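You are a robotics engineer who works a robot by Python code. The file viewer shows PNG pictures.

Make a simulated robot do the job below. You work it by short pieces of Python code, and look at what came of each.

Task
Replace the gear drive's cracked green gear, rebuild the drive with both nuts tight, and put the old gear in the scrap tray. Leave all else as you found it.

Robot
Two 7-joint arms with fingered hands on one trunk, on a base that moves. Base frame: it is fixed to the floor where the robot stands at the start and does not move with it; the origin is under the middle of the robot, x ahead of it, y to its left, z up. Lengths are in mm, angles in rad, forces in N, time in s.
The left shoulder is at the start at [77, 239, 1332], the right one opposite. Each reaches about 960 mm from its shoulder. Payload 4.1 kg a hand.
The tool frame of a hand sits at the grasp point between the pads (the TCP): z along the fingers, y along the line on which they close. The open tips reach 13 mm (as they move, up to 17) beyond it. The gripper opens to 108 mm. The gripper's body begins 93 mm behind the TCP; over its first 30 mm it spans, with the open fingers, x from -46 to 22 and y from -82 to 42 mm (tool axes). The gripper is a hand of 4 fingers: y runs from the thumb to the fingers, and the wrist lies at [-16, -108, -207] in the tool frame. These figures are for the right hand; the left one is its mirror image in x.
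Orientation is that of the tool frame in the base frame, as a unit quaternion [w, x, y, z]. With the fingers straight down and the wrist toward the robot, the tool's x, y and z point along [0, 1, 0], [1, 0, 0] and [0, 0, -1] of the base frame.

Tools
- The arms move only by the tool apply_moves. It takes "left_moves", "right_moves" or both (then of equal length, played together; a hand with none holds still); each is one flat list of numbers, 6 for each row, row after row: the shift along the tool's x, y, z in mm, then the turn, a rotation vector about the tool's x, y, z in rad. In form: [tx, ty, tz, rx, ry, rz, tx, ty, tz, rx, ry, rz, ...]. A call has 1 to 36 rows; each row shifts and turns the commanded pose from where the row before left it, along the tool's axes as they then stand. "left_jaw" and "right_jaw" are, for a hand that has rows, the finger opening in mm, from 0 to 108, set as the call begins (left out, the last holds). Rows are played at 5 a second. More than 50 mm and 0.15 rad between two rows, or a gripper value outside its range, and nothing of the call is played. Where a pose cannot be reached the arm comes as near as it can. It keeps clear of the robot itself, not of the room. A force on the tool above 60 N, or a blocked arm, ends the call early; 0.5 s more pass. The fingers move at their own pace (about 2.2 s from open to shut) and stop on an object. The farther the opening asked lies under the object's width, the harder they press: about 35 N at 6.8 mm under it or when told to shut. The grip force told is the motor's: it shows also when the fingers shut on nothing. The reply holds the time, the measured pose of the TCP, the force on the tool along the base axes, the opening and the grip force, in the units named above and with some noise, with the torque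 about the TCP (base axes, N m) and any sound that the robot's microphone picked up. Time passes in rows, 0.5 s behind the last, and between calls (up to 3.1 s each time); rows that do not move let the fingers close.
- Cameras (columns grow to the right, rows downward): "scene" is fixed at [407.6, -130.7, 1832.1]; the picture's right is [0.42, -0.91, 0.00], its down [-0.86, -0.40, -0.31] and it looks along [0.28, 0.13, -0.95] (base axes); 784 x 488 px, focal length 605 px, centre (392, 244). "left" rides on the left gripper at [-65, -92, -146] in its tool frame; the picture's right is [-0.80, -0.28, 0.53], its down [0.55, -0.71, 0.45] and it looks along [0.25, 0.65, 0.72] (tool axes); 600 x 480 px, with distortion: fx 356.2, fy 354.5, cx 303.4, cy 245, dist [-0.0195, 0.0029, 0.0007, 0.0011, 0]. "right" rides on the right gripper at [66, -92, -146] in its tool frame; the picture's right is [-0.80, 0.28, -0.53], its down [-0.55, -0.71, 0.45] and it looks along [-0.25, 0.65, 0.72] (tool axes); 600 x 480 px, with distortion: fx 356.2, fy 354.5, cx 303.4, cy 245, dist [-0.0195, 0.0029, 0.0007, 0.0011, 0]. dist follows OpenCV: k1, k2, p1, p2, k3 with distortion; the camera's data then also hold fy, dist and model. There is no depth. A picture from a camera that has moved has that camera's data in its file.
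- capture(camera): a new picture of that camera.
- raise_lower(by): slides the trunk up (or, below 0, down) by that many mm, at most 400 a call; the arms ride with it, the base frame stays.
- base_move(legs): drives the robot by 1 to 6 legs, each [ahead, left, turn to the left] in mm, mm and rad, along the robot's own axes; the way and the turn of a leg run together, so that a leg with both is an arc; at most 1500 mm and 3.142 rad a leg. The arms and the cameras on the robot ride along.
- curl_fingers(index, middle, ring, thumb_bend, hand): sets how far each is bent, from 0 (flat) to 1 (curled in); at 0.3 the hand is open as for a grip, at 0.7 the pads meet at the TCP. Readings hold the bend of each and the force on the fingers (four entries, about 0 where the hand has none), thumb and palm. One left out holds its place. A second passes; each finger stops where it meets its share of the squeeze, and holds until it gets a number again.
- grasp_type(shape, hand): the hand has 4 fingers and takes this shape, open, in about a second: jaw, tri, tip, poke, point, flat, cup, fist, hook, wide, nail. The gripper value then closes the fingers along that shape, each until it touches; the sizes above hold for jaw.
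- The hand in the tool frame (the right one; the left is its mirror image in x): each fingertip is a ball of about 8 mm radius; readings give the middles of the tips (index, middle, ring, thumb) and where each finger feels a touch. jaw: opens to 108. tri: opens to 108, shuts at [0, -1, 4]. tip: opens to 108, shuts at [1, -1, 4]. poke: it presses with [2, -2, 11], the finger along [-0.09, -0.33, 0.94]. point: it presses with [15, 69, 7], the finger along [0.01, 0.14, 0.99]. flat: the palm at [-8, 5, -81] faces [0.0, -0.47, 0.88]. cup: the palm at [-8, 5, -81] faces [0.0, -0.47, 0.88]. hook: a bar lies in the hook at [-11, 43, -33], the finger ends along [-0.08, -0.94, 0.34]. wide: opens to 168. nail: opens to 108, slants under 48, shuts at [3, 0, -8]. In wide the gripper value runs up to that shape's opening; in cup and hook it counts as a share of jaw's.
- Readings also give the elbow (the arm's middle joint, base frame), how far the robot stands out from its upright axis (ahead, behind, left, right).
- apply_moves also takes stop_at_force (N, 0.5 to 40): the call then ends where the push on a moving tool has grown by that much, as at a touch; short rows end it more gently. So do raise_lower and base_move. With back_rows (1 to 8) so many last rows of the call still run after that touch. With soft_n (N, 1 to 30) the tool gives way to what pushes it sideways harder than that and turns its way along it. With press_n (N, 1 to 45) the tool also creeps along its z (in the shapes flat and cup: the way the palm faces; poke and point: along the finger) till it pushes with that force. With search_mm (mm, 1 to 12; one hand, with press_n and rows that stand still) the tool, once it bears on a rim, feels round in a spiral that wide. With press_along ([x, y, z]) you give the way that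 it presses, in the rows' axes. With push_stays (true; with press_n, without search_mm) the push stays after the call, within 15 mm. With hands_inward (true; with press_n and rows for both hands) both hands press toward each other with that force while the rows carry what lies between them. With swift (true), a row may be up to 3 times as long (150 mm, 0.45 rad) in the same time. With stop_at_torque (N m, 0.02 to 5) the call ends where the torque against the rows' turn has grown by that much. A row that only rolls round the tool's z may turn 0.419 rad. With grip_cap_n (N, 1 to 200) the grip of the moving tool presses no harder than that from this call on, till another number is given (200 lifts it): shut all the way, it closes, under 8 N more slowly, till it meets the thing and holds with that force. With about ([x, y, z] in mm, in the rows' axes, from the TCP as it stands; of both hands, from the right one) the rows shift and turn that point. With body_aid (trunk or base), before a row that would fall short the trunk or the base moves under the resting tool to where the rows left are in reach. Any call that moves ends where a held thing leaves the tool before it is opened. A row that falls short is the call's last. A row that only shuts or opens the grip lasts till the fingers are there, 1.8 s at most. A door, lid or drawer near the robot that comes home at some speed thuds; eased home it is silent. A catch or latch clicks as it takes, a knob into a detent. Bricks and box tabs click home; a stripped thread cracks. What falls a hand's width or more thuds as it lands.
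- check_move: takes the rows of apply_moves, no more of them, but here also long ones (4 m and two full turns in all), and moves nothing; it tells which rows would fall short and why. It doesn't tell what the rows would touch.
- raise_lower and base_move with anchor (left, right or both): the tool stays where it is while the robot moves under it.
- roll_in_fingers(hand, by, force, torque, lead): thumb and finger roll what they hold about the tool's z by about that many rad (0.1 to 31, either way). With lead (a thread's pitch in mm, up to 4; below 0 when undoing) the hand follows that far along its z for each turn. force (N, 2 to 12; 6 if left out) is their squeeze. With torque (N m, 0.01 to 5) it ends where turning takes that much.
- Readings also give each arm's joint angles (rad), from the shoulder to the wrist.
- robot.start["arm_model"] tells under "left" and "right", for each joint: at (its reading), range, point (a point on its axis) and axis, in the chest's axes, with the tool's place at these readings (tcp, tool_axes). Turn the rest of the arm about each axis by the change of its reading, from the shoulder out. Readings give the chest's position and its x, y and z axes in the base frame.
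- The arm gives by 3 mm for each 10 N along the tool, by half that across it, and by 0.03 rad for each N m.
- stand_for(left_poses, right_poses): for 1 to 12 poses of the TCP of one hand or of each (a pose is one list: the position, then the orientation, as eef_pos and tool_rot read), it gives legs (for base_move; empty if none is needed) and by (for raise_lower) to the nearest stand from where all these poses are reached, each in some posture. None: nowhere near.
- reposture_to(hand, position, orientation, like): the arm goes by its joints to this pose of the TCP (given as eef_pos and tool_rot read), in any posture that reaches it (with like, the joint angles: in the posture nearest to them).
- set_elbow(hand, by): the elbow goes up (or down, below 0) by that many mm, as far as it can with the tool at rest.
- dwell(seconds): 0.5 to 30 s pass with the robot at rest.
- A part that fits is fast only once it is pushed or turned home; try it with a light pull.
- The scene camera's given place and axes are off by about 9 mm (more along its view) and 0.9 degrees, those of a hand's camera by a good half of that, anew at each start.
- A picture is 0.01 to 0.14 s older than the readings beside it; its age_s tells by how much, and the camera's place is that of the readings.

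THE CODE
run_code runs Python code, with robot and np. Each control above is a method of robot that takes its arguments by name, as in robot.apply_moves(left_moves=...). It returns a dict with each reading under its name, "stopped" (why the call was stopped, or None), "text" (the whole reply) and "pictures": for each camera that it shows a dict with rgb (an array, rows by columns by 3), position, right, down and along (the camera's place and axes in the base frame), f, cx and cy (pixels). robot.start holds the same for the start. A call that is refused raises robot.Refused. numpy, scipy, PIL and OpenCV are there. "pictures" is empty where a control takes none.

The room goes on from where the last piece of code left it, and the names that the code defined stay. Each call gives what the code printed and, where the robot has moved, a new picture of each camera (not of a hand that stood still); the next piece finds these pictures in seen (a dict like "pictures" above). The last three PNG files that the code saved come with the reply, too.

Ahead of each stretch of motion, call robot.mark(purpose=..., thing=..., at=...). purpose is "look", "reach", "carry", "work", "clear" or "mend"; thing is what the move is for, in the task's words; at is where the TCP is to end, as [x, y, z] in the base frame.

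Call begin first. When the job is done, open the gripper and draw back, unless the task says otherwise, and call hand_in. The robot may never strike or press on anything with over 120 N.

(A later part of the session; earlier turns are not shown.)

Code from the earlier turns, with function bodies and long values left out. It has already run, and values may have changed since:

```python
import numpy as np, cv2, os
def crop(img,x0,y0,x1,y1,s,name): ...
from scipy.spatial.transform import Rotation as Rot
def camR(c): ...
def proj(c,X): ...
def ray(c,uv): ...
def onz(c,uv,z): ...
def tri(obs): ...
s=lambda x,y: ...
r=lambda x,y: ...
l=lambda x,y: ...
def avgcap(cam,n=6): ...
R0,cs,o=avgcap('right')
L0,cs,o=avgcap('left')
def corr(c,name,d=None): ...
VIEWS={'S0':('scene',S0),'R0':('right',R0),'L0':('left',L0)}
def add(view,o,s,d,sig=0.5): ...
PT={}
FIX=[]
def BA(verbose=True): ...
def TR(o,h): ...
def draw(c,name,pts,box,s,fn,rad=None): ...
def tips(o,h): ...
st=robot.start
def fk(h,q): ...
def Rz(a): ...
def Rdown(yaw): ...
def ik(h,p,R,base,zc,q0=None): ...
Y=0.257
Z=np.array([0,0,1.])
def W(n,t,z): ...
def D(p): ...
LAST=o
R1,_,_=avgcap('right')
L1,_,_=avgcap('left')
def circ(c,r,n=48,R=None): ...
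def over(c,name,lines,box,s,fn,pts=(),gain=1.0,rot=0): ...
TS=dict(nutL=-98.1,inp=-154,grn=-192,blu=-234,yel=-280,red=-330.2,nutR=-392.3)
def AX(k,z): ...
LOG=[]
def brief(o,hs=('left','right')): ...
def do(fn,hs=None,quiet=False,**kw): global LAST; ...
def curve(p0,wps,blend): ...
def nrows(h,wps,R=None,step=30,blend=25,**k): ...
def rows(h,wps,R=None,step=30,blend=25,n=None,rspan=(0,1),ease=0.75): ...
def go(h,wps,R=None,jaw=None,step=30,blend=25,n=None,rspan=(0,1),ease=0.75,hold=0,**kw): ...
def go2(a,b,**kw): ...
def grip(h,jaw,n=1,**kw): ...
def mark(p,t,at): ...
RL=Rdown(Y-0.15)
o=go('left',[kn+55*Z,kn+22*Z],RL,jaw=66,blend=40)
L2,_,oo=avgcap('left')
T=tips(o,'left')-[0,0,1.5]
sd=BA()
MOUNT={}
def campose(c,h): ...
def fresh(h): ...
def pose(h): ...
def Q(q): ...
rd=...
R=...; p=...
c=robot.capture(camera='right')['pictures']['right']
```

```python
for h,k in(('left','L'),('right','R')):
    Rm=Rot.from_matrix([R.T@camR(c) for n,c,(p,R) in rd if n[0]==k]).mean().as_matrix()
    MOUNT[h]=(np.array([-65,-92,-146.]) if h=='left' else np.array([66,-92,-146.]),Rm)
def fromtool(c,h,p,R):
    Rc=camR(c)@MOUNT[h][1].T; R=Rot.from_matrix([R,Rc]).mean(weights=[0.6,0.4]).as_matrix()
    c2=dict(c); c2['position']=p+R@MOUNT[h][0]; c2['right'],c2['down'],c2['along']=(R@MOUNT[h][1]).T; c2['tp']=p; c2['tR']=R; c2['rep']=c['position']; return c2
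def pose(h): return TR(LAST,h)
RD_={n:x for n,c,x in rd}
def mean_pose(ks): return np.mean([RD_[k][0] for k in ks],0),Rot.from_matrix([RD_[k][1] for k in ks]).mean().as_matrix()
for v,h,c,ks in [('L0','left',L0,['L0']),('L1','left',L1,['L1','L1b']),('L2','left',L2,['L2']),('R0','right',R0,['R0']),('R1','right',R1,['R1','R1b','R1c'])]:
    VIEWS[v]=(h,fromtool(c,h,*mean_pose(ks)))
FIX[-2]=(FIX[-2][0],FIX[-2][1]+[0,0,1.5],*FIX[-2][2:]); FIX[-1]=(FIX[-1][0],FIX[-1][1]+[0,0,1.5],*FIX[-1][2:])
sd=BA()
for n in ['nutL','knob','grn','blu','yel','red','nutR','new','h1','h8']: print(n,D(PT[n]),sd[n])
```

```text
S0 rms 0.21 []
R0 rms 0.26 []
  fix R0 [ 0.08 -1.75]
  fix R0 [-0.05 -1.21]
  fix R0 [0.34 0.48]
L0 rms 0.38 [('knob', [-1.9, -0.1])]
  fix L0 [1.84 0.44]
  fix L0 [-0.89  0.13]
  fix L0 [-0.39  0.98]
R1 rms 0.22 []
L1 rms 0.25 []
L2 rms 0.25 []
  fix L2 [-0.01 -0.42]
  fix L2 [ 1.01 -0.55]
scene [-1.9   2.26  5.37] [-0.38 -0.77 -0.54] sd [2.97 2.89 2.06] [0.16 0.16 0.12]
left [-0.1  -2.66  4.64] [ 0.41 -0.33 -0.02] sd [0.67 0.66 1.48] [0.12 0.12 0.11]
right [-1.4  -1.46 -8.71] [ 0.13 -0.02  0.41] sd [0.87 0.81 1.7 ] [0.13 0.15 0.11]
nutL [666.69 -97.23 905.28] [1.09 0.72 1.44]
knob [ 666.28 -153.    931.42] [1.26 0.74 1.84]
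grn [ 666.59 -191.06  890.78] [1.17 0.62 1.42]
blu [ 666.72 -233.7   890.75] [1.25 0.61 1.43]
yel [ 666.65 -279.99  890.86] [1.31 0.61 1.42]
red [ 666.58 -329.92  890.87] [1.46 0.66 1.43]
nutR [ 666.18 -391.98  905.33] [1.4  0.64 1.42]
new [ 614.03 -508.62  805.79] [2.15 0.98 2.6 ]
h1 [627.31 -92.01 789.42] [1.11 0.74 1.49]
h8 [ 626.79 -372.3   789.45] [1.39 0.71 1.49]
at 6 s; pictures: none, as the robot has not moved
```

```python
kn=W(666.5,-153.4,927.5)-RL@np.array([0.4,0.8,0])
mark('reach','knob',kn)
o=go('left',[kn],RL,jaw=58,n=3)
o=grip('left',0,grip_cap_n=18)
```

```text
t 6.6 stopped: None
  left ntz [ 666.11 -154.49  926.  ] rot(n,t,z) [   2    1 -152] F(n,t,z) [ 0.24 -0.27  0.5 ] Tq [-0.05 -0.02  0.01] w 57.4 g 0.1
    ff [0.0, 0.0, 0.1, 0.0, 0.0, 0.1] tips [[-9.2, 36.5, 4.4], [9.9, 34.9, 4.2], [27.2, -8.0, -59.6], [3.4, -36.6, 2.8]] q [0.246, 0.063, -0.937, 2.042, -0.257, -1.691, 0.798]
  > left joints allow a turn about the tool's z of: [4.887, -0.349]
t 8.1 stopped: None
  left ntz [ 666.37 -154.66  926.  ] rot(n,t,z) [   2    1 -152] F(n,t,z) [0.63 0.04 0.5 ] Tq [-0.01  0.   -0.03] w 38.1 g 12.3
    ff [4.1, 5.5, 0.0, 0.1, 8.9, 0.0] tips [[-9.2, 24.2, 4.4], [10.2, 24.6, 3.6], [26.8, -7.0, -62.0], [2.7, -26.2, 2.2]] q [0.246, 0.063, -0.937, 2.042, -0.257, -1.691, 0.798]
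  > left_mean force: [0.3, 0.4, 0.35]
  > left_touch: [[-7.6, 19.1, 4.1], [8.1, 19.2, 4.4], -, [2.3, -18.9, 3.1]]
  > right_mean force: [0.16, 0.18, 0.12]
  > left joints allow a turn about the tool's z of: [4.887, -0.349]
at 8 s; pictures: scene, left
```

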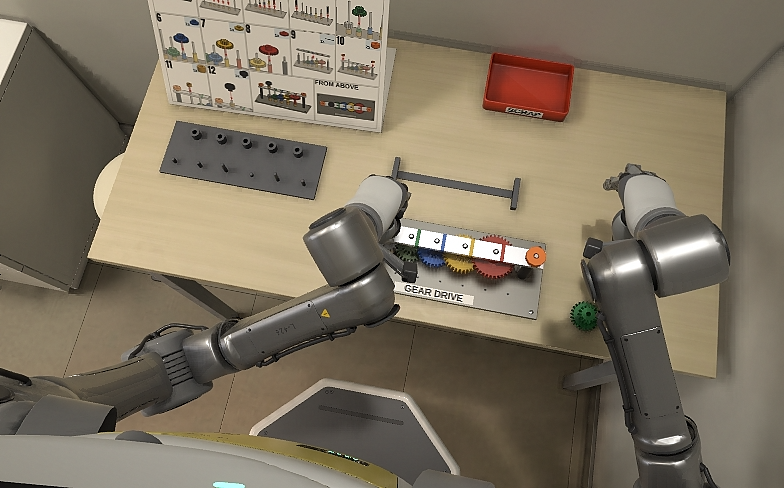

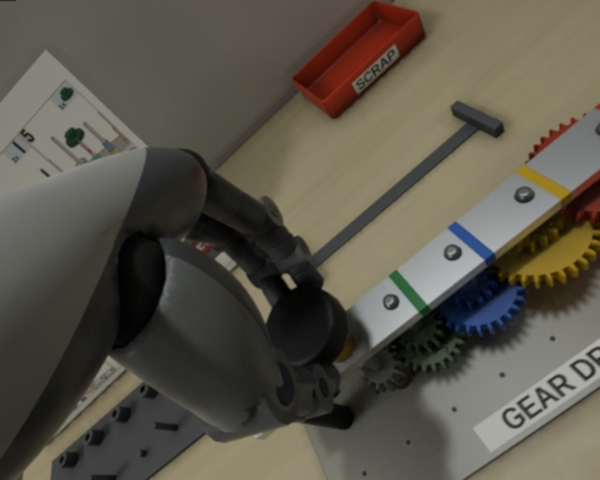

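```python
Rn,_,_=avgcap('right',3)
print(R1['position'],Rn['position'],1000*Rot.from_matrix(camR(Rn)@camR(R1).T).as_rotvec(),LAST['right_eef_pos'],LAST['right_tool_rot'])
g=lambda c,b:cv2.cvtColor(c['rgb'],cv2.COLOR_RGB2GRAY)[b[1]:b[3],b[0]:b[2]].astype(np.float32)
def shift(a,b,box):
    M=np.eye(2,3,dtype=np.float32); cc,M=cv2.findTransformECC(g(a,box),g(b,box),M,cv2.MOTION_TRANSLATION); return M[:,2]
print(shift(R1,Rn,(50,300,140,400)),shift(R1,Rn,(150,60,300,190)), 'pred',proj(Rn,PT['nutR'])-proj(R1,PT['nutR']),proj(Rn,PT['sTL'])-proj(R1,PT['sTL']))
L3,_,_=avgcap('left'); p,R=pose('left'); print(R.T@(L3['position']-p))
L3=fromtool(L3,'left',p,R)
over(L3,'left',[circ(W(666.5,-153.4,931),19),circ(W(666.5,-153.4,917),20),circ(W(666.5,-153.4,891),10),circ(W(666.5,-153.4,900),10)],(240,230,440,440),5,'a.png',gain=1.6,pts=[PT['grn']])
```

```text
[ 700.1 -243.6 1134.5] [ 701.8 -243.7 1134.3] [0.41 0.42 0.83] [805.8, -283.0, 989.0] [-0.001, 0.608, 0.794, 0.0]
[0.23 0.01] [ 0.08 -0.08] pred [[-2.56  2.05]] [[-0.54  0.35]]
[ -64.17  -90.72 -146.87]
at 8 s; pictures: a.png
```

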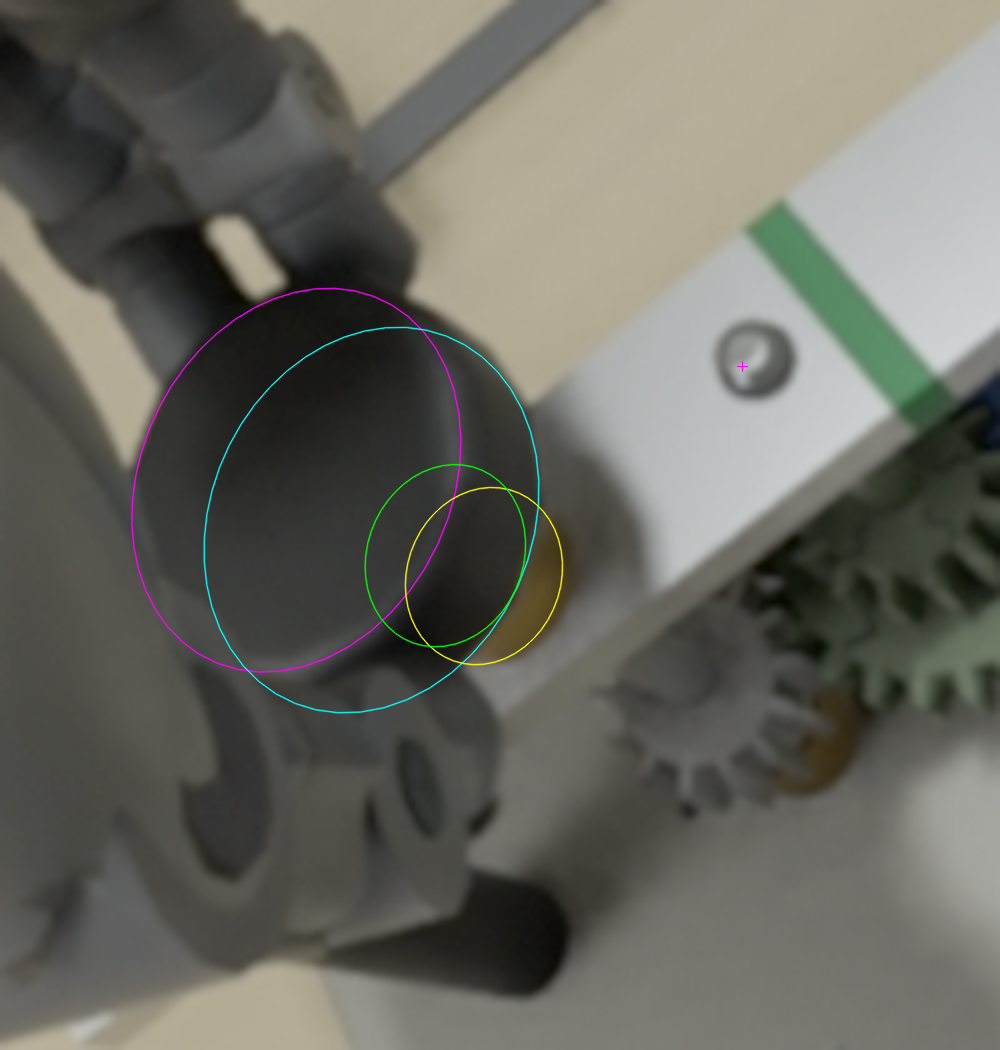

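```python
VIEWS['L2']=('left',fromtool(L2,'left',W(667.0,-156.8,951.5),RD_['L2'][1]))
for i in(-2,-1): FIX[i]=(FIX[i][0],FIX[i][1]+W(0.6,-1.0,-1.6),*FIX[i][2:])
VIEWS['L3']=('left',L3)
def blob(c,uv,r,dark=True):
    G=cv2.cvtColor(c['rgb'],cv2.COLOR_RGB2GRAY).astype(float); u=np.array(uv,float)
    for it in range(3):
        x0,y0=int(u[0])-r,int(u[1])-r
        if x0<0 or y0<0 or x0+2*r+1>G.shape[1] or y0+2*r+1>G.shape[0]: return None
        w=G[y0:y0+2*r+1,x0:x0+2*r+1]; ring=np.r_[w[0],w[-1],w[:,0],w[:,-1]]; bg=np.median(ring)
        dd=(bg-w) if dark else (w-bg)
        if dd.max()<0.15*bg or ring.std()>0.35*dd.max(): return None
        m=np.clip(dd-0.35*dd.max(),0,None); yy,xx=np.mgrid[0:2*r+1,0:2*r+1]
        u=np.array([x0+0.5+(m*xx).sum()/m.sum(),y0+0.5+(m*yy).sum()/m.sum()])
    return u
def auto(v,extra=True):
    nm,c=VIEWS[v]; cc=corr(c,nm); got={}
    for k in ['h%d'%i for i in range(1,9)]:
        u=proj(cc,PT[k])[0]; dist=(PT[k]-cc['position'])@cc['along']
        b=blob(c,u,int(max(4,round(4.5*cc['f']/dist))))
        if b is not None and np.linalg.norm(b-u)<3: got[k]=b
    add(v,(0,0),1,got,0.3)
    got2={}
    G=cv2.cvtColor(c['rgb'],cv2.COLOR_RGB2GRAY)
    if extra:
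      for k in ['lTL','lTR','lBL','lBR']:
        u=proj(cc,PT[k])[0]
        if not(8<u[0]<G.shape[1]-8 and 8<u[1]<G.shape[0]-8): continue
        w=G[int(u[1])-4:int(u[1])+5,int(u[0])-4:int(u[0])+5]
        if int(w.max())-int(w.min())<20: continue
        q=cv2.cornerSubPix(G,np.array([[u-0.5]],np.float32),(4,4),(-1,-1),(3,40,0.01))[0,0]+0.5
        if 0.01<np.linalg.norm(q-u)<2.5: got2[k]=q
      add(v,(0,0),1,got2,0.8)
    print(v,{k:(b-proj(cc,PT[k])[0]).round(1).tolist() for k,b in {**got,**got2}.items()})
for v in ['L1','L2','R1']: auto(v,False)
auto('L3'); add('L3',(240,230),5,dict(grn=(754,359)),1.0)
KNOB_POSE=pose('left'); KNOB_TIPS=LAST['left_fingertips']
p,R=pose('left')
mark('work','knob',p+32*Z)
o=go('left',[p+32*Z],n=6,ease=0.5,stop_at_force=20)
sd=BA()
for n in ['nutL','knob','grn','blu','yel','red','nutR','new','h1','h8']: print(n,D(PT[n]),sd[n])
```

```text
L1 {'h1': [-1.3, -0.6], 'h2': [-1.5, -0.5], 'h3': [-1.8, -0.3]}
L2 {'h2': [1.7, -1.3], 'h3': [1.8, -1.1], 'h4': [1.6, -1.0], 'h5': [1.8, -0.9]}
R1 {'h8': [0.2, 0.8]}
L3 {'h2': [1.5, -1.1], 'h3': [1.6, -1.0], 'h4': [1.4, -0.9], 'h5': [1.5, -0.9], 'lTL': [1.1, -1.9]}
t 10.0 stopped: None
  left ntz [ 666.26 -152.35  958.2 ] rot(n,t,z) [   0    0 -152] F(n,t,z) [ 0.93  0.79 -1.6 ] Tq [-0.02 -0.03 -0.02] w 34.3 g 18.3
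    ff [7.7, 8.9, 0.1, 0.0, 15.3, 0.0] tips [[-9.2, 24.2, 4.4], [9.3, 24.2, 3.7], [26.4, -3.8, -70.6], [2.7, -26.2, 2.2]] q [0.281, 0.033, -0.916, 2.096, -0.248, -1.784, 0.766]
  > left_touch: [[-8.2, 18.9, 3.9], [8.2, 19.1, 5.5], -, [2.4, -19.7, 2.9]]
  > left joints allow a turn about the tool's z of: [4.887, -0.349]
S0 rms 0.20 []
R0 rms 0.28 []
  fix R0 [-0.34 -2.35]
  fix R0 [-0.4  -1.73]
  fix R0 [0.05 0.02]
L0 rms 0.36 [('knob', [-1.5, 0.1])]
  fix L0 [1.87 0.38]
  fix L0 [-0.91  0.09]
  fix L0 [-0.45  0.96]
R1 rms 0.22 []
L1 rms 0.26 []
L2 rms 0.20 []
  fix L2 [ 0.06 -0.4 ]
  fix L2 [ 1.03 -0.5 ]
L3 rms 0.23 []
scene [-1.79  1.99  4.71] [-0.4  -0.75 -0.56] sd [2.95 2.85 2.06] [0.15 0.16 0.12]
left [-0.23 -2.9   5.02] [ 0.34 -0.31 -0.02] sd [0.64 0.64 1.48] [0.12 0.11 0.1 ]
right [-1.28 -1.24 -7.92] [0.09 0.03 0.36] sd [0.87 0.82 1.68] [0.13 0.14 0.11]
nutL [667.2  -97.49 904.26] [1.09 0.71 1.42]
knob [ 667.11 -153.52  929.71] [1.25 0.74 1.81]
grn [ 667.21 -191.71  889.43] [1.15 0.61 1.39]
blu [ 667.31 -234.31  889.41] [1.23 0.6  1.4 ]
yel [ 667.28 -280.6   889.52] [1.29 0.61 1.39]
red [ 667.24 -330.71  889.54] [1.43 0.65 1.4 ]
nutR [ 666.65 -392.78  904.31] [1.37 0.62 1.4 ]
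new [ 614.47 -509.76  804.6 ] [2.12 0.96 2.59]
h1 [627.68 -92.47 787.97] [1.09 0.71 1.45]
h8 [ 627.13 -373.27  788.03] [1.34 0.68 1.45]
at 10 s; pictures: scene, left
```

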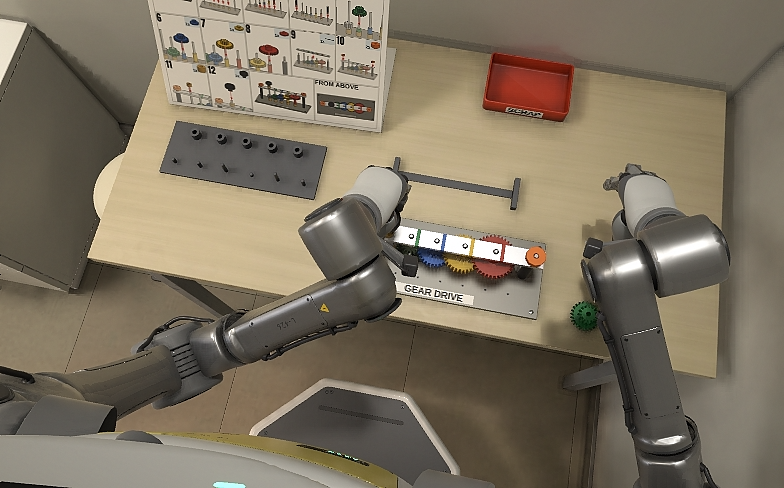

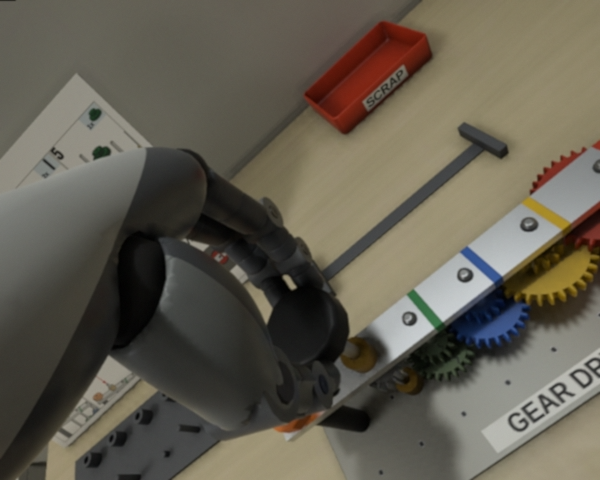

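```python
def view(h,name=None,n=4):
    c,_,_=avgcap(h,n); c=fromtool(c,h,*pose(h))
    if name: VIEWS[name]=(h,c)
    return c
L4=view('left','L4'); auto('L4')
print(L4['tR'].T@(L4['rep']-L4['tp']))
over(L4,'left',[],(290,280,490,450),6,'a.png',gain=1.7,pts=[PT['grn']])
over(L2,'left',[],(290,280,490,450),6,'b.png',gain=1.7,pts=[PT['grn']])
Rn=view('right'); over(Rn,'right',[],(0,200,200,480),3,'c.png')
```

```text
L4 {'h1': [-2.1, 1.2], 'h2': [-2.1, 1.1], 'h3': [-2.1, 1.0], 'h4': [-2.2, 1.2], 'h5': [-2.2, 1.1]}
[ -65.92  -92.52 -146.26]
at 10 s; pictures: a.png, b.png, c.png
```

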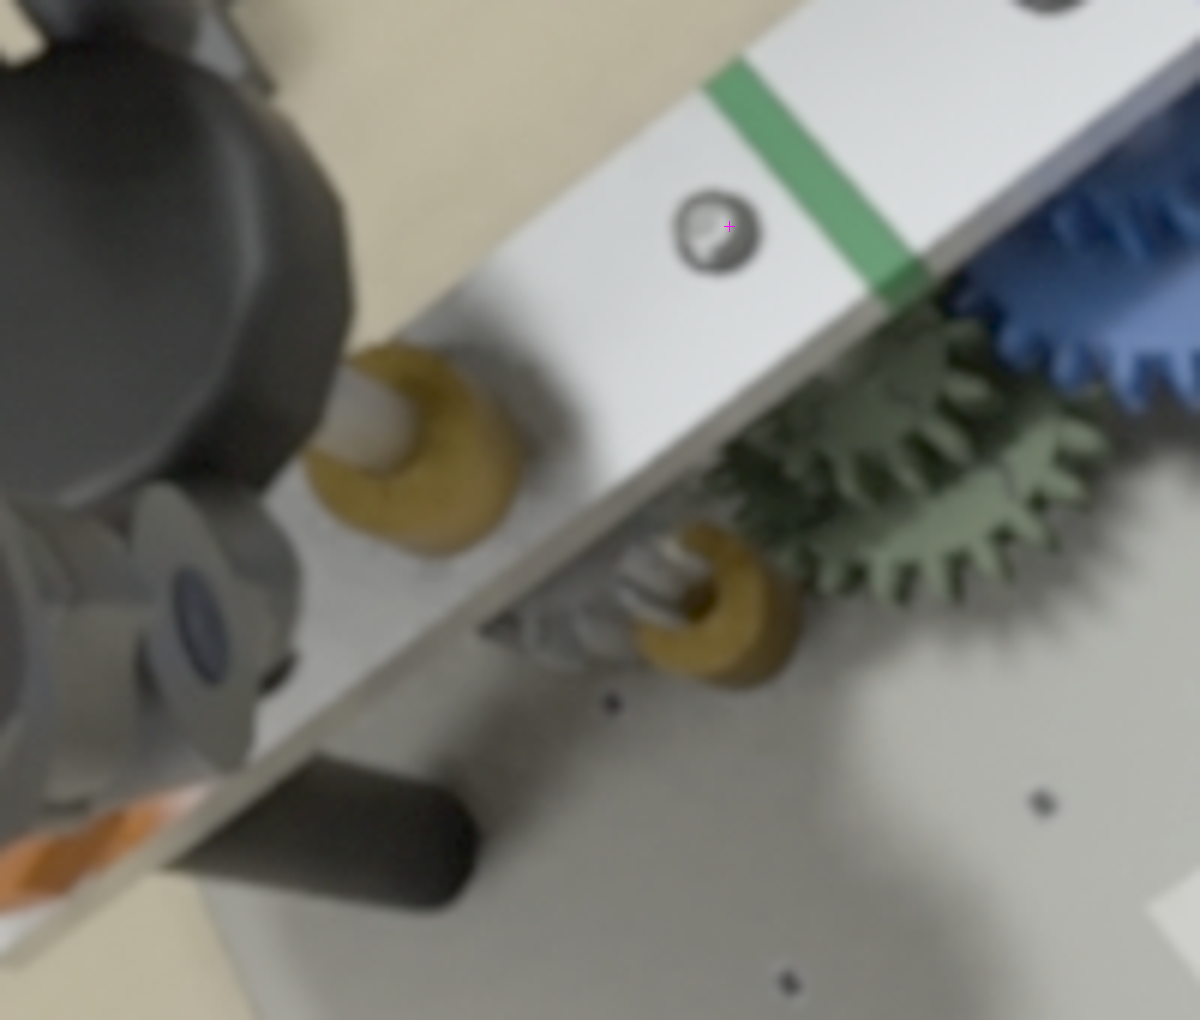

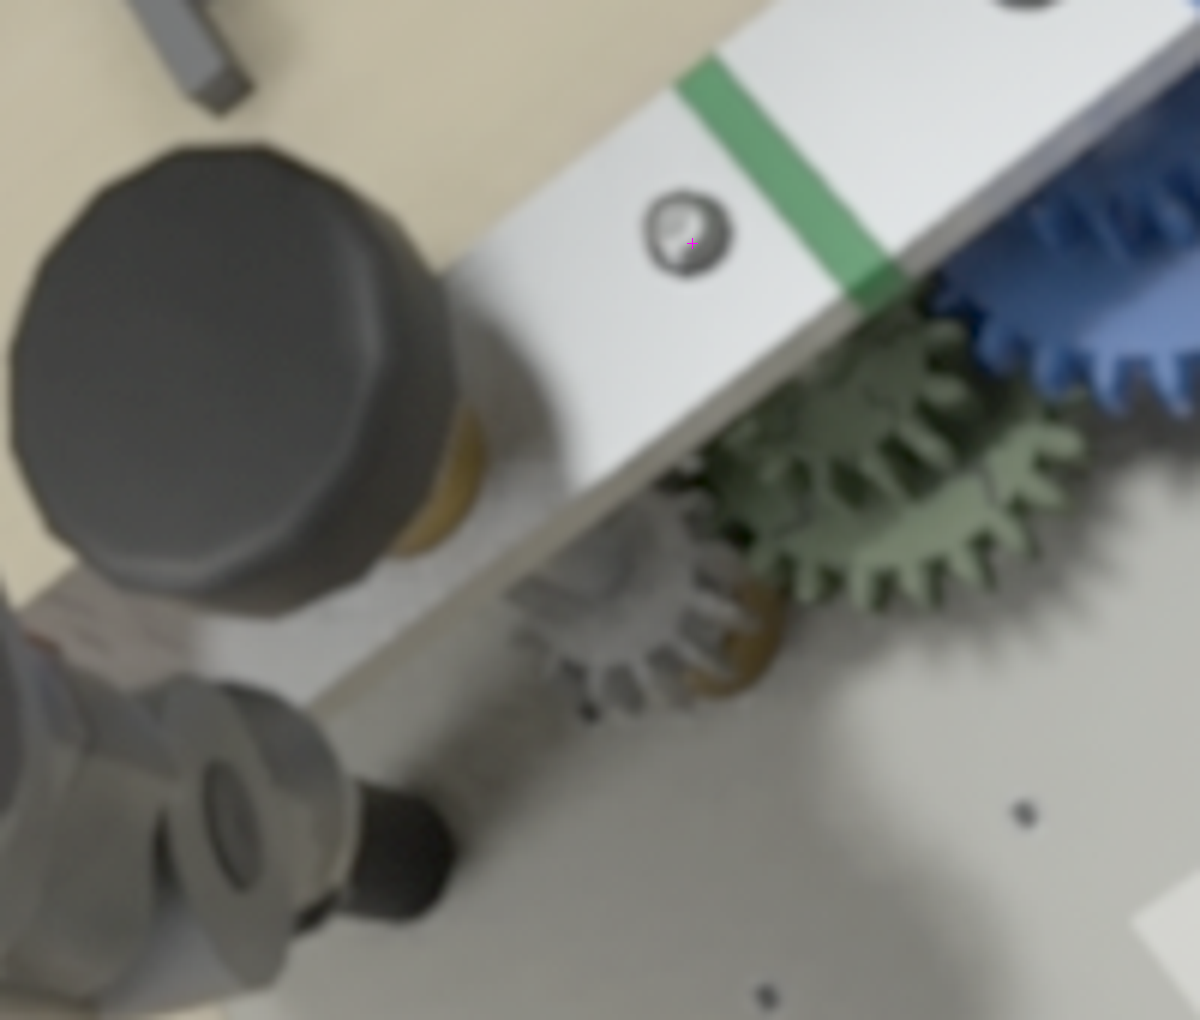

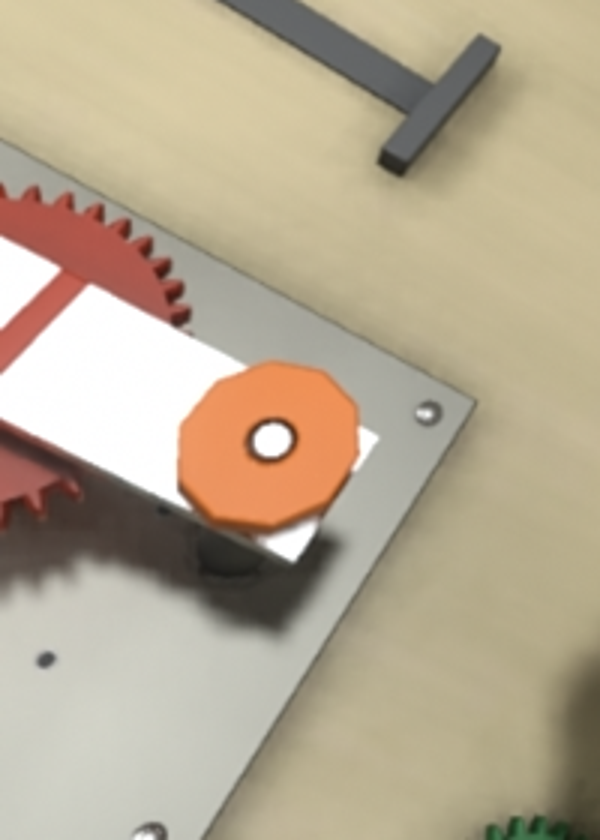

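```python
o=do('dwell',seconds=0.5)
L4=view('left','L4'); auto('L4'); print(L4['tR'].T@(L4['rep']-L4['tp']))
def AX(k,z): return W(667.2,TS[k],z)
TS=dict(nutL=-97.5,inp=-153.6,grn=-191.7,blu=-234,yel=-280.2,red=-330.4,nutR=-392.6)
over(L4,'left',[circ(AX('inp',806),10),circ(AX('inp',806),4.3),circ(AX('inp',788),10),circ(AX('inp',900),10),circ(AX('inp',889),10),circ(AX('inp',900),4),circ(AX('inp',843),16),circ(AX('inp',855),16)],(320,310,450,420),9,'a.png',gain=1.7,pts=[PT['grn']])
over(L4,'left',[],(320,310,450,420),9,'b.png',gain=1.7)
```

```text
t 10.5 stopped: None
  left ntz [ 666.23 -152.45  958.1 ] rot(n,t,z) [   0    0 -152] F(n,t,z) [ 0.5  -0.44 -1.5 ] Tq [ 0.01 -0.01  0.01] w 34.5 g 18.0
    ff [7.6, 8.9, 0.0, 0.1, 15.2, 0.0] tips [[-9.2, 24.2, 4.4], [9.3, 24.2, 3.7], [26.4, -3.8, -70.6], [2.7, -26.2, 2.2]] q [0.281, 0.033, -0.916, 2.094, -0.25, -1.782, 0.766]
  right ntz [ 707.97 -477.54  989.3 ] rot(n,t,z) [2 1 7] F(n,t,z) [-0.48  0.13  0.2 ] Tq [-0.01 -0.02 -0.01] w 107.8 g 0.0
    ff [0.0, 0.0, 0.0, 0.1, 0.0, 0.0] tips [[9.3, 61.3, 3.6], [-9.8, 62.4, 4.5], [-28.5, 62.3, 0.0], [-6.9, -61.2, 2.1]] q [0.051, 0.614, -0.108, 2.325, 0.417, -1.59, 0.489]
  > left_mean force: [0.68, -0.05, -1.13]
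  > left_touch: [[-7.6, 18.8, 4.3], [7.7, 19.3, 4.9], -, [1.9, -19.4, 2.1]]
  > right_mean force: [-0.03, -0.07, 0.08]
L4 {'h1': [-2.0, 1.4], 'h2': [-2.0, 1.3], 'h3': [-2.0, 1.2], 'h4': [-1.9, 1.3], 'h5': [-1.9, 1.2]}
[ -65.91  -92.49 -146.19]
at 10 s; pictures: scene, a.png, b.png
```

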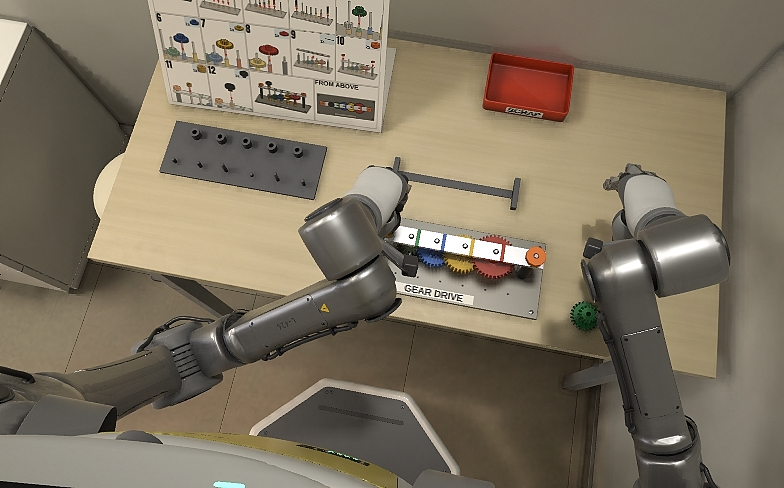

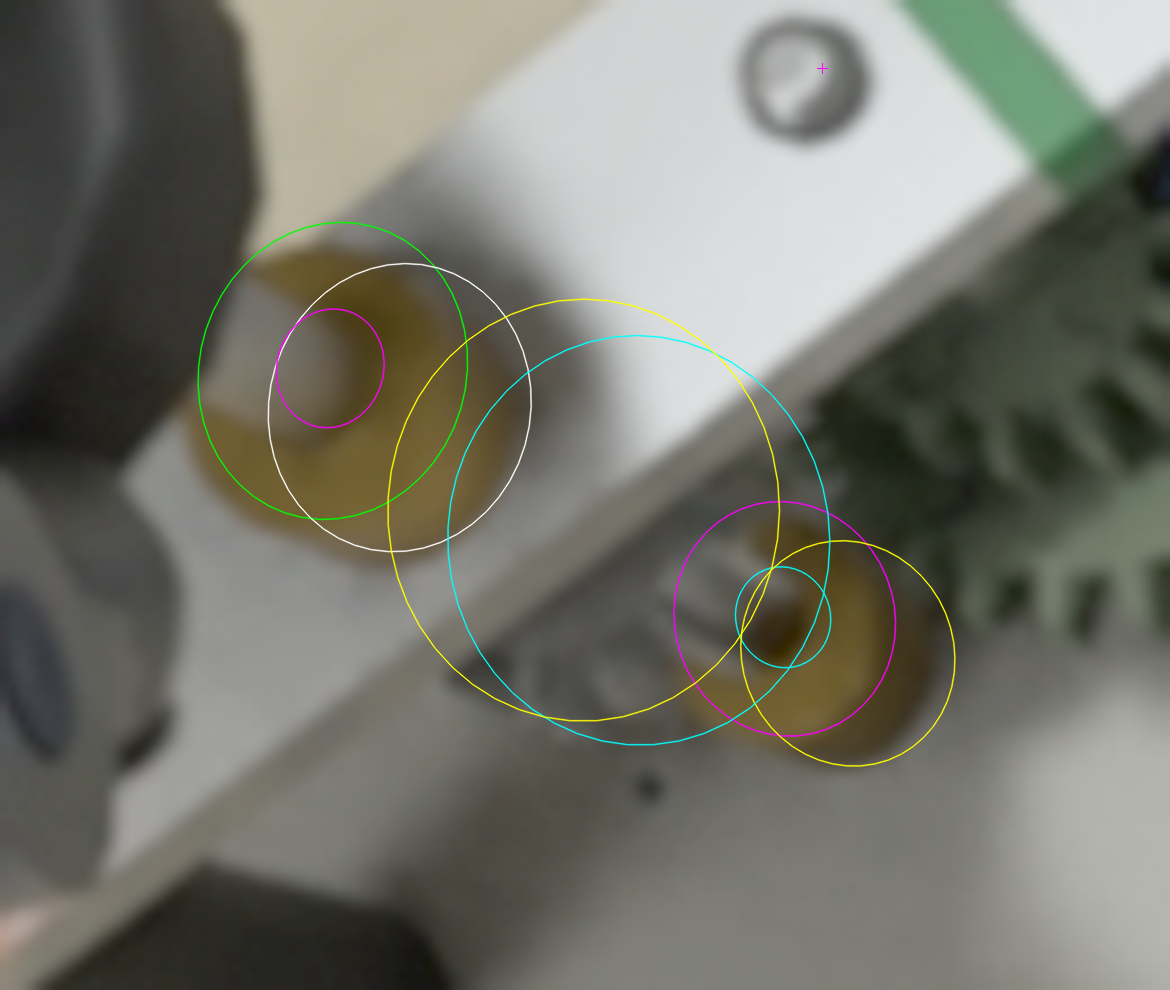

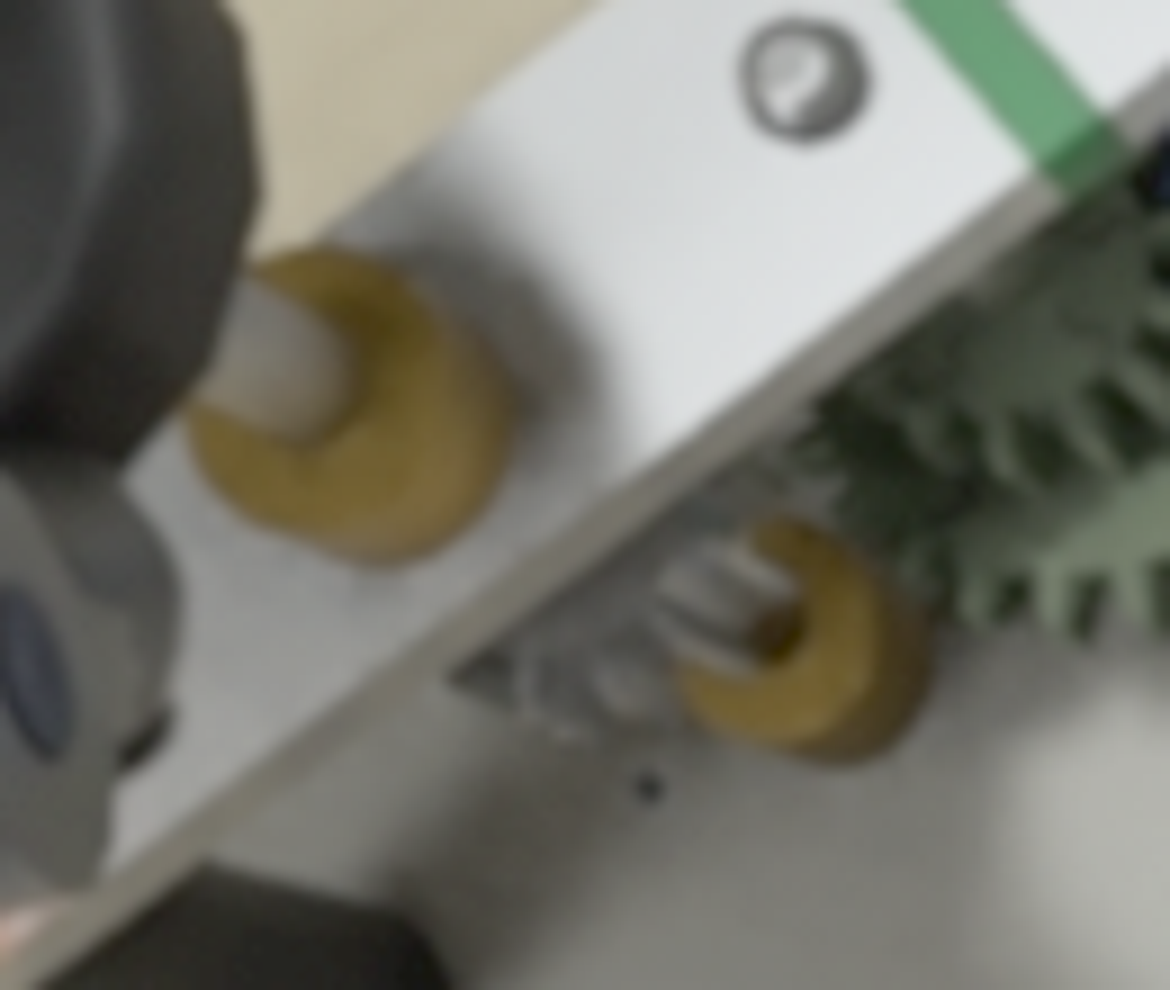

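```python
import re,json,time
t0=time.time()
c=robot.check_move(left_moves=[0,0,-1,0,0,0]); print(c, time.time()-t0)
c=robot.check_move(left_moves=[0,0,-20,0,0,3.0],right_moves=[0,0,-20,0,0,3.0]); print(c['text'], time.time()-t0)
print(tips(LAST,'left'))
```

```text
{'stopped': None, 'text': 'every row is in reach\nleft fingertips at the last pose, as now bent (base frame): [[708.0, 15.0, 955.0], [706.0, 33.0, 955.0], [676.0, 48.0, 1030.0], [657.0, 20.0, 957.0]]', 'every row is in reach': '', 'left fingertips at the last pose, as now bent (base frame)': [[708.0, 15.0, 955.0], [706.0, 33.0, 955.0], [676.0, 48.0, 1030.0], [657.0, 20.0, 957.0]], 'pictures': {}} 0.061339616775512695
right hand would fall short: row 1 (row 1: joint 6, 7 at its end (1 is at the shoulder); short by 9.0 mm and 1.274 rad; another posture of the arm reaches the last pose; with body_aid the robot looks for a place from which the rows are in reach)
left fingertips at the last pose, as now bent (base frame): [[658.0, 24.0, 974.0], [662.0, 7.0, 974.0], [694.0, -4.0, 1049.0], [709.0, 26.0, 976.0]]
right fingertips at the last pose, as now bent (base frame): [[753.0, -314.0, 1006.0], [744.0, -297.0, 1006.0], [737.0, -280.0, 1010.0], [859.0, -251.0, 1008.0]] 0.6723883152008057
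[[ 708.13   15.28  953.7 ]
 [ 706.2    33.68  954.4 ]
 [ 676.56   47.76 1028.7 ]
 [ 656.76   21.85  955.9 ]]
at 10 s; pictures: scene
```

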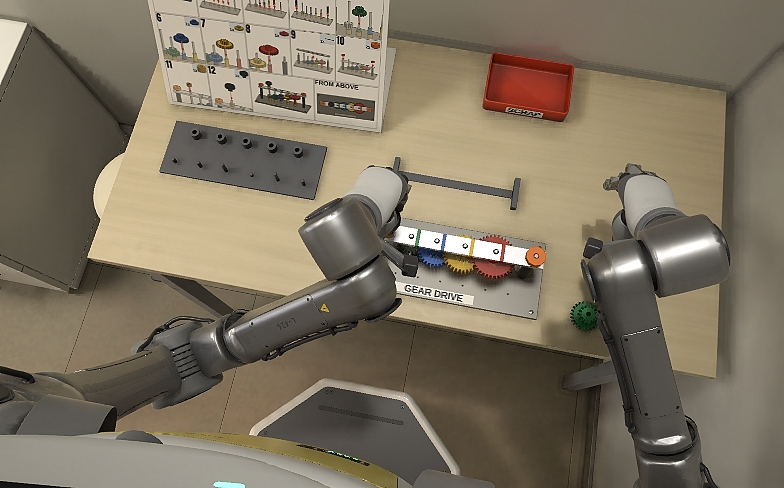

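```python
rng=np.random.default_rng(1)
def cmdpose(h,n=24):
    A=[];B=[]
    for i in range(n):
        s_=rng.uniform([-45,-45,-50],[45,45,30])
        c=robot.check_move(**{h+'_moves':[float(x) for x in s_]+[0.,0.,0.]})
        A.append(s_); B.append(np.array(c[h+' fingertips at the last pose, as now bent (base frame)']).mean(0))
    A=np.array(A);B=np.array(B); a,b=A.mean(0),B.mean(0)
    R=Rot.align_vectors(B-b,A-a)[0].as_matrix()
    return b-R@(a+np.array(LAST[h+'_fingertips']).mean(0)),R
def show(p,R): return '%s rot %s'%(D(p),np.round(D(Rot.from_matrix(R@Rdown(Y).T).as_rotvec())*1000,1))
t0=time.time()
for h in('left','right'):
    for i in range(2): print(h,'cmd',show(*cmdpose(h)))
    print(h,'read',show(*TR(LAST,h)))
print(time.time()-t0)
```

```text
left cmd [ 666.12 -153.08  957.73] rot [  -2.4   -1.5 -149.9]
left cmd [ 666.11 -153.1   957.76] rot [  -2.6   -0.6 -146. ]
left read [ 666.23 -152.45  958.1 ] rot [   0.     0.  -152.3]
right cmd [ 707.06 -477.18  990.21] rot [0.6 0.6 4.8]
right cmd [ 707.08 -477.26  990.34] rot [0.1 2.  5.8]
right read [ 707.97 -477.54  989.3 ] rot [1.6 1.2 6.8]
6.032692193984985
at 10 s; pictures: scene
```

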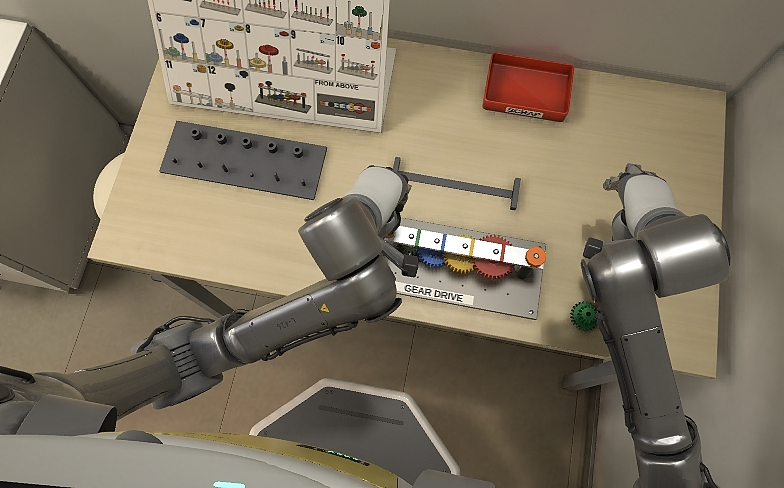

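```python
CMD={}
def sync(h,n=30):
    p,R=cmdpose(h,n); Rr=TR(LAST,h)[1]; Rm=Rot.from_matrix([R,Rr]).mean(weights=[.5,.5]).as_matrix()
    if np.linalg.norm(Rot.from_matrix(R@Rr.T).as_rotvec())>0.008: Rm=R
    if h in CMD and np.linalg.norm(Rot.from_matrix(R@CMD[h][1].T).as_rotvec())<0.005: Rm=CMD[h][1]
    CMD[h]=(p,Rm)
sync('left',80); sync('right',80)
def pose(h): return CMD[h][0].copy(),CMD[h][1].copy()
def integ(p,R,r_):
    for x in np.array(r_).reshape(-1,6): p=p+R@x[:3]; R=R@Rot.from_rotvec(x[3:]).as_matrix()
    return p,R
def do(fn,hs=None,quiet=False,**kw):
    global LAST
    o=getattr(robot,fn)(**kw)
    if 'left_eef_pos' in o: LAST=o; LOG.append((fn,kw,{k:v for k,v in o.items() if k!='pictures'}))
    mv=[h for h in('left','right') if h+'_moves' in kw or kw.get('hand')==h]
    for h in mv:
        if h+'_moves' in kw: CMD[h]=integ(*CMD[h],kw[h+'_moves'])
        if o['stopped'] or fn in('roll_in_fingers','reposture_to') or any(k in kw for k in('press_n','soft_n','about','stop_at_force','stop_at_torque')): sync(h)
    if hs is None: hs=mv or ['left','right']
    if not quiet:
        brief(o,hs)
        for h in hs: print('  CMD',h,show(*CMD[h]))
    return o
def view(h,name=None,n=4):
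    c,_,_=avgcap(h,n); p,R=pose(h); c=fromtool(c,h,p,R)
    if name: VIEWS[name]=(h,c)
    return c
pl,Rl=pose('left'); pr,Rr=pose('right'); print(show(pl,Rl),show(pr,Rr))
def repose(v,p,R):
    h,c=VIEWS[v]; c2=dict(c); c2['position']=p+R@MOUNT[h][0]; c2['right'],c2['down'],c2['along']=(R@MOUNT[h][1]).T; c2['tp']=p; c2['tR']=R; VIEWS[v]=(h,c2)
old=VIEWS['L2'][1]['tp'].copy()
repose('L4',pl,Rl); repose('L3',pl-32*Z,Rl); repose('L2',pl-32*Z-W(-0.74,2.12,-25.6),Rl); repose('R1',pr,Rr)
for i in(-2,-1): FIX[i]=(FIX[i][0],FIX[i][1]+VIEWS['L2'][1]['tp']-old,*FIX[i][2:])
KNOB_POSE=(pl-32*Z,Rl)
mark('mend','input shaft with knob',pl-32*Z)
o=go('left',[pl-32*Z],n=8,ease=0.3,stop_at_force=4)
```

```text
[ 666.16 -153.08  957.82] rot [  -1.7   -1.1 -151.1] [ 707.1  -477.23  990.22] rot [1.3 0.8 6.2]
t 12.9 stopped: stopped in row 8 (left hand): the force on the tool changed by as much as was asked; the commanded pose now lies on the row's line, as far along as the tool got
  left ntz [ 667.1  -152.68  926.5 ] rot(n,t,z) [   0    0 -152] F(n,t,z) [ 1.46  0.03 -0.2 ] Tq [-0.02 -0.03  0.03] w 34.7 g 17.2
    ff [7.8, 9.7, 0.1, 0.0, 15.0, 0.0] tips [[-9.2, 24.2, 4.4], [9.3, 24.2, 3.7], [26.4, -3.8, -70.6], [2.7, -26.2, 2.2]] q [0.248, 0.065, -0.939, 2.044, -0.257, -1.691, 0.801]
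  > left_touch: [[-8.0, 18.4, 4.7], [7.8, 18.9, 5.1], -, [1.7, -20.8, 2.7]]
  > left joints allow a turn about the tool's z of: [4.887, -0.349]
  > stopped in row 8 (left hand): the force on the tool changed by as much as was asked; the commanded pose now lies on the row's line, as far along as the tool got
  CMD left [ 666.12 -153.14  926.67] rot [  -1.7   -1.1 -151.1]
at 13 s; pictures: scene, left
```

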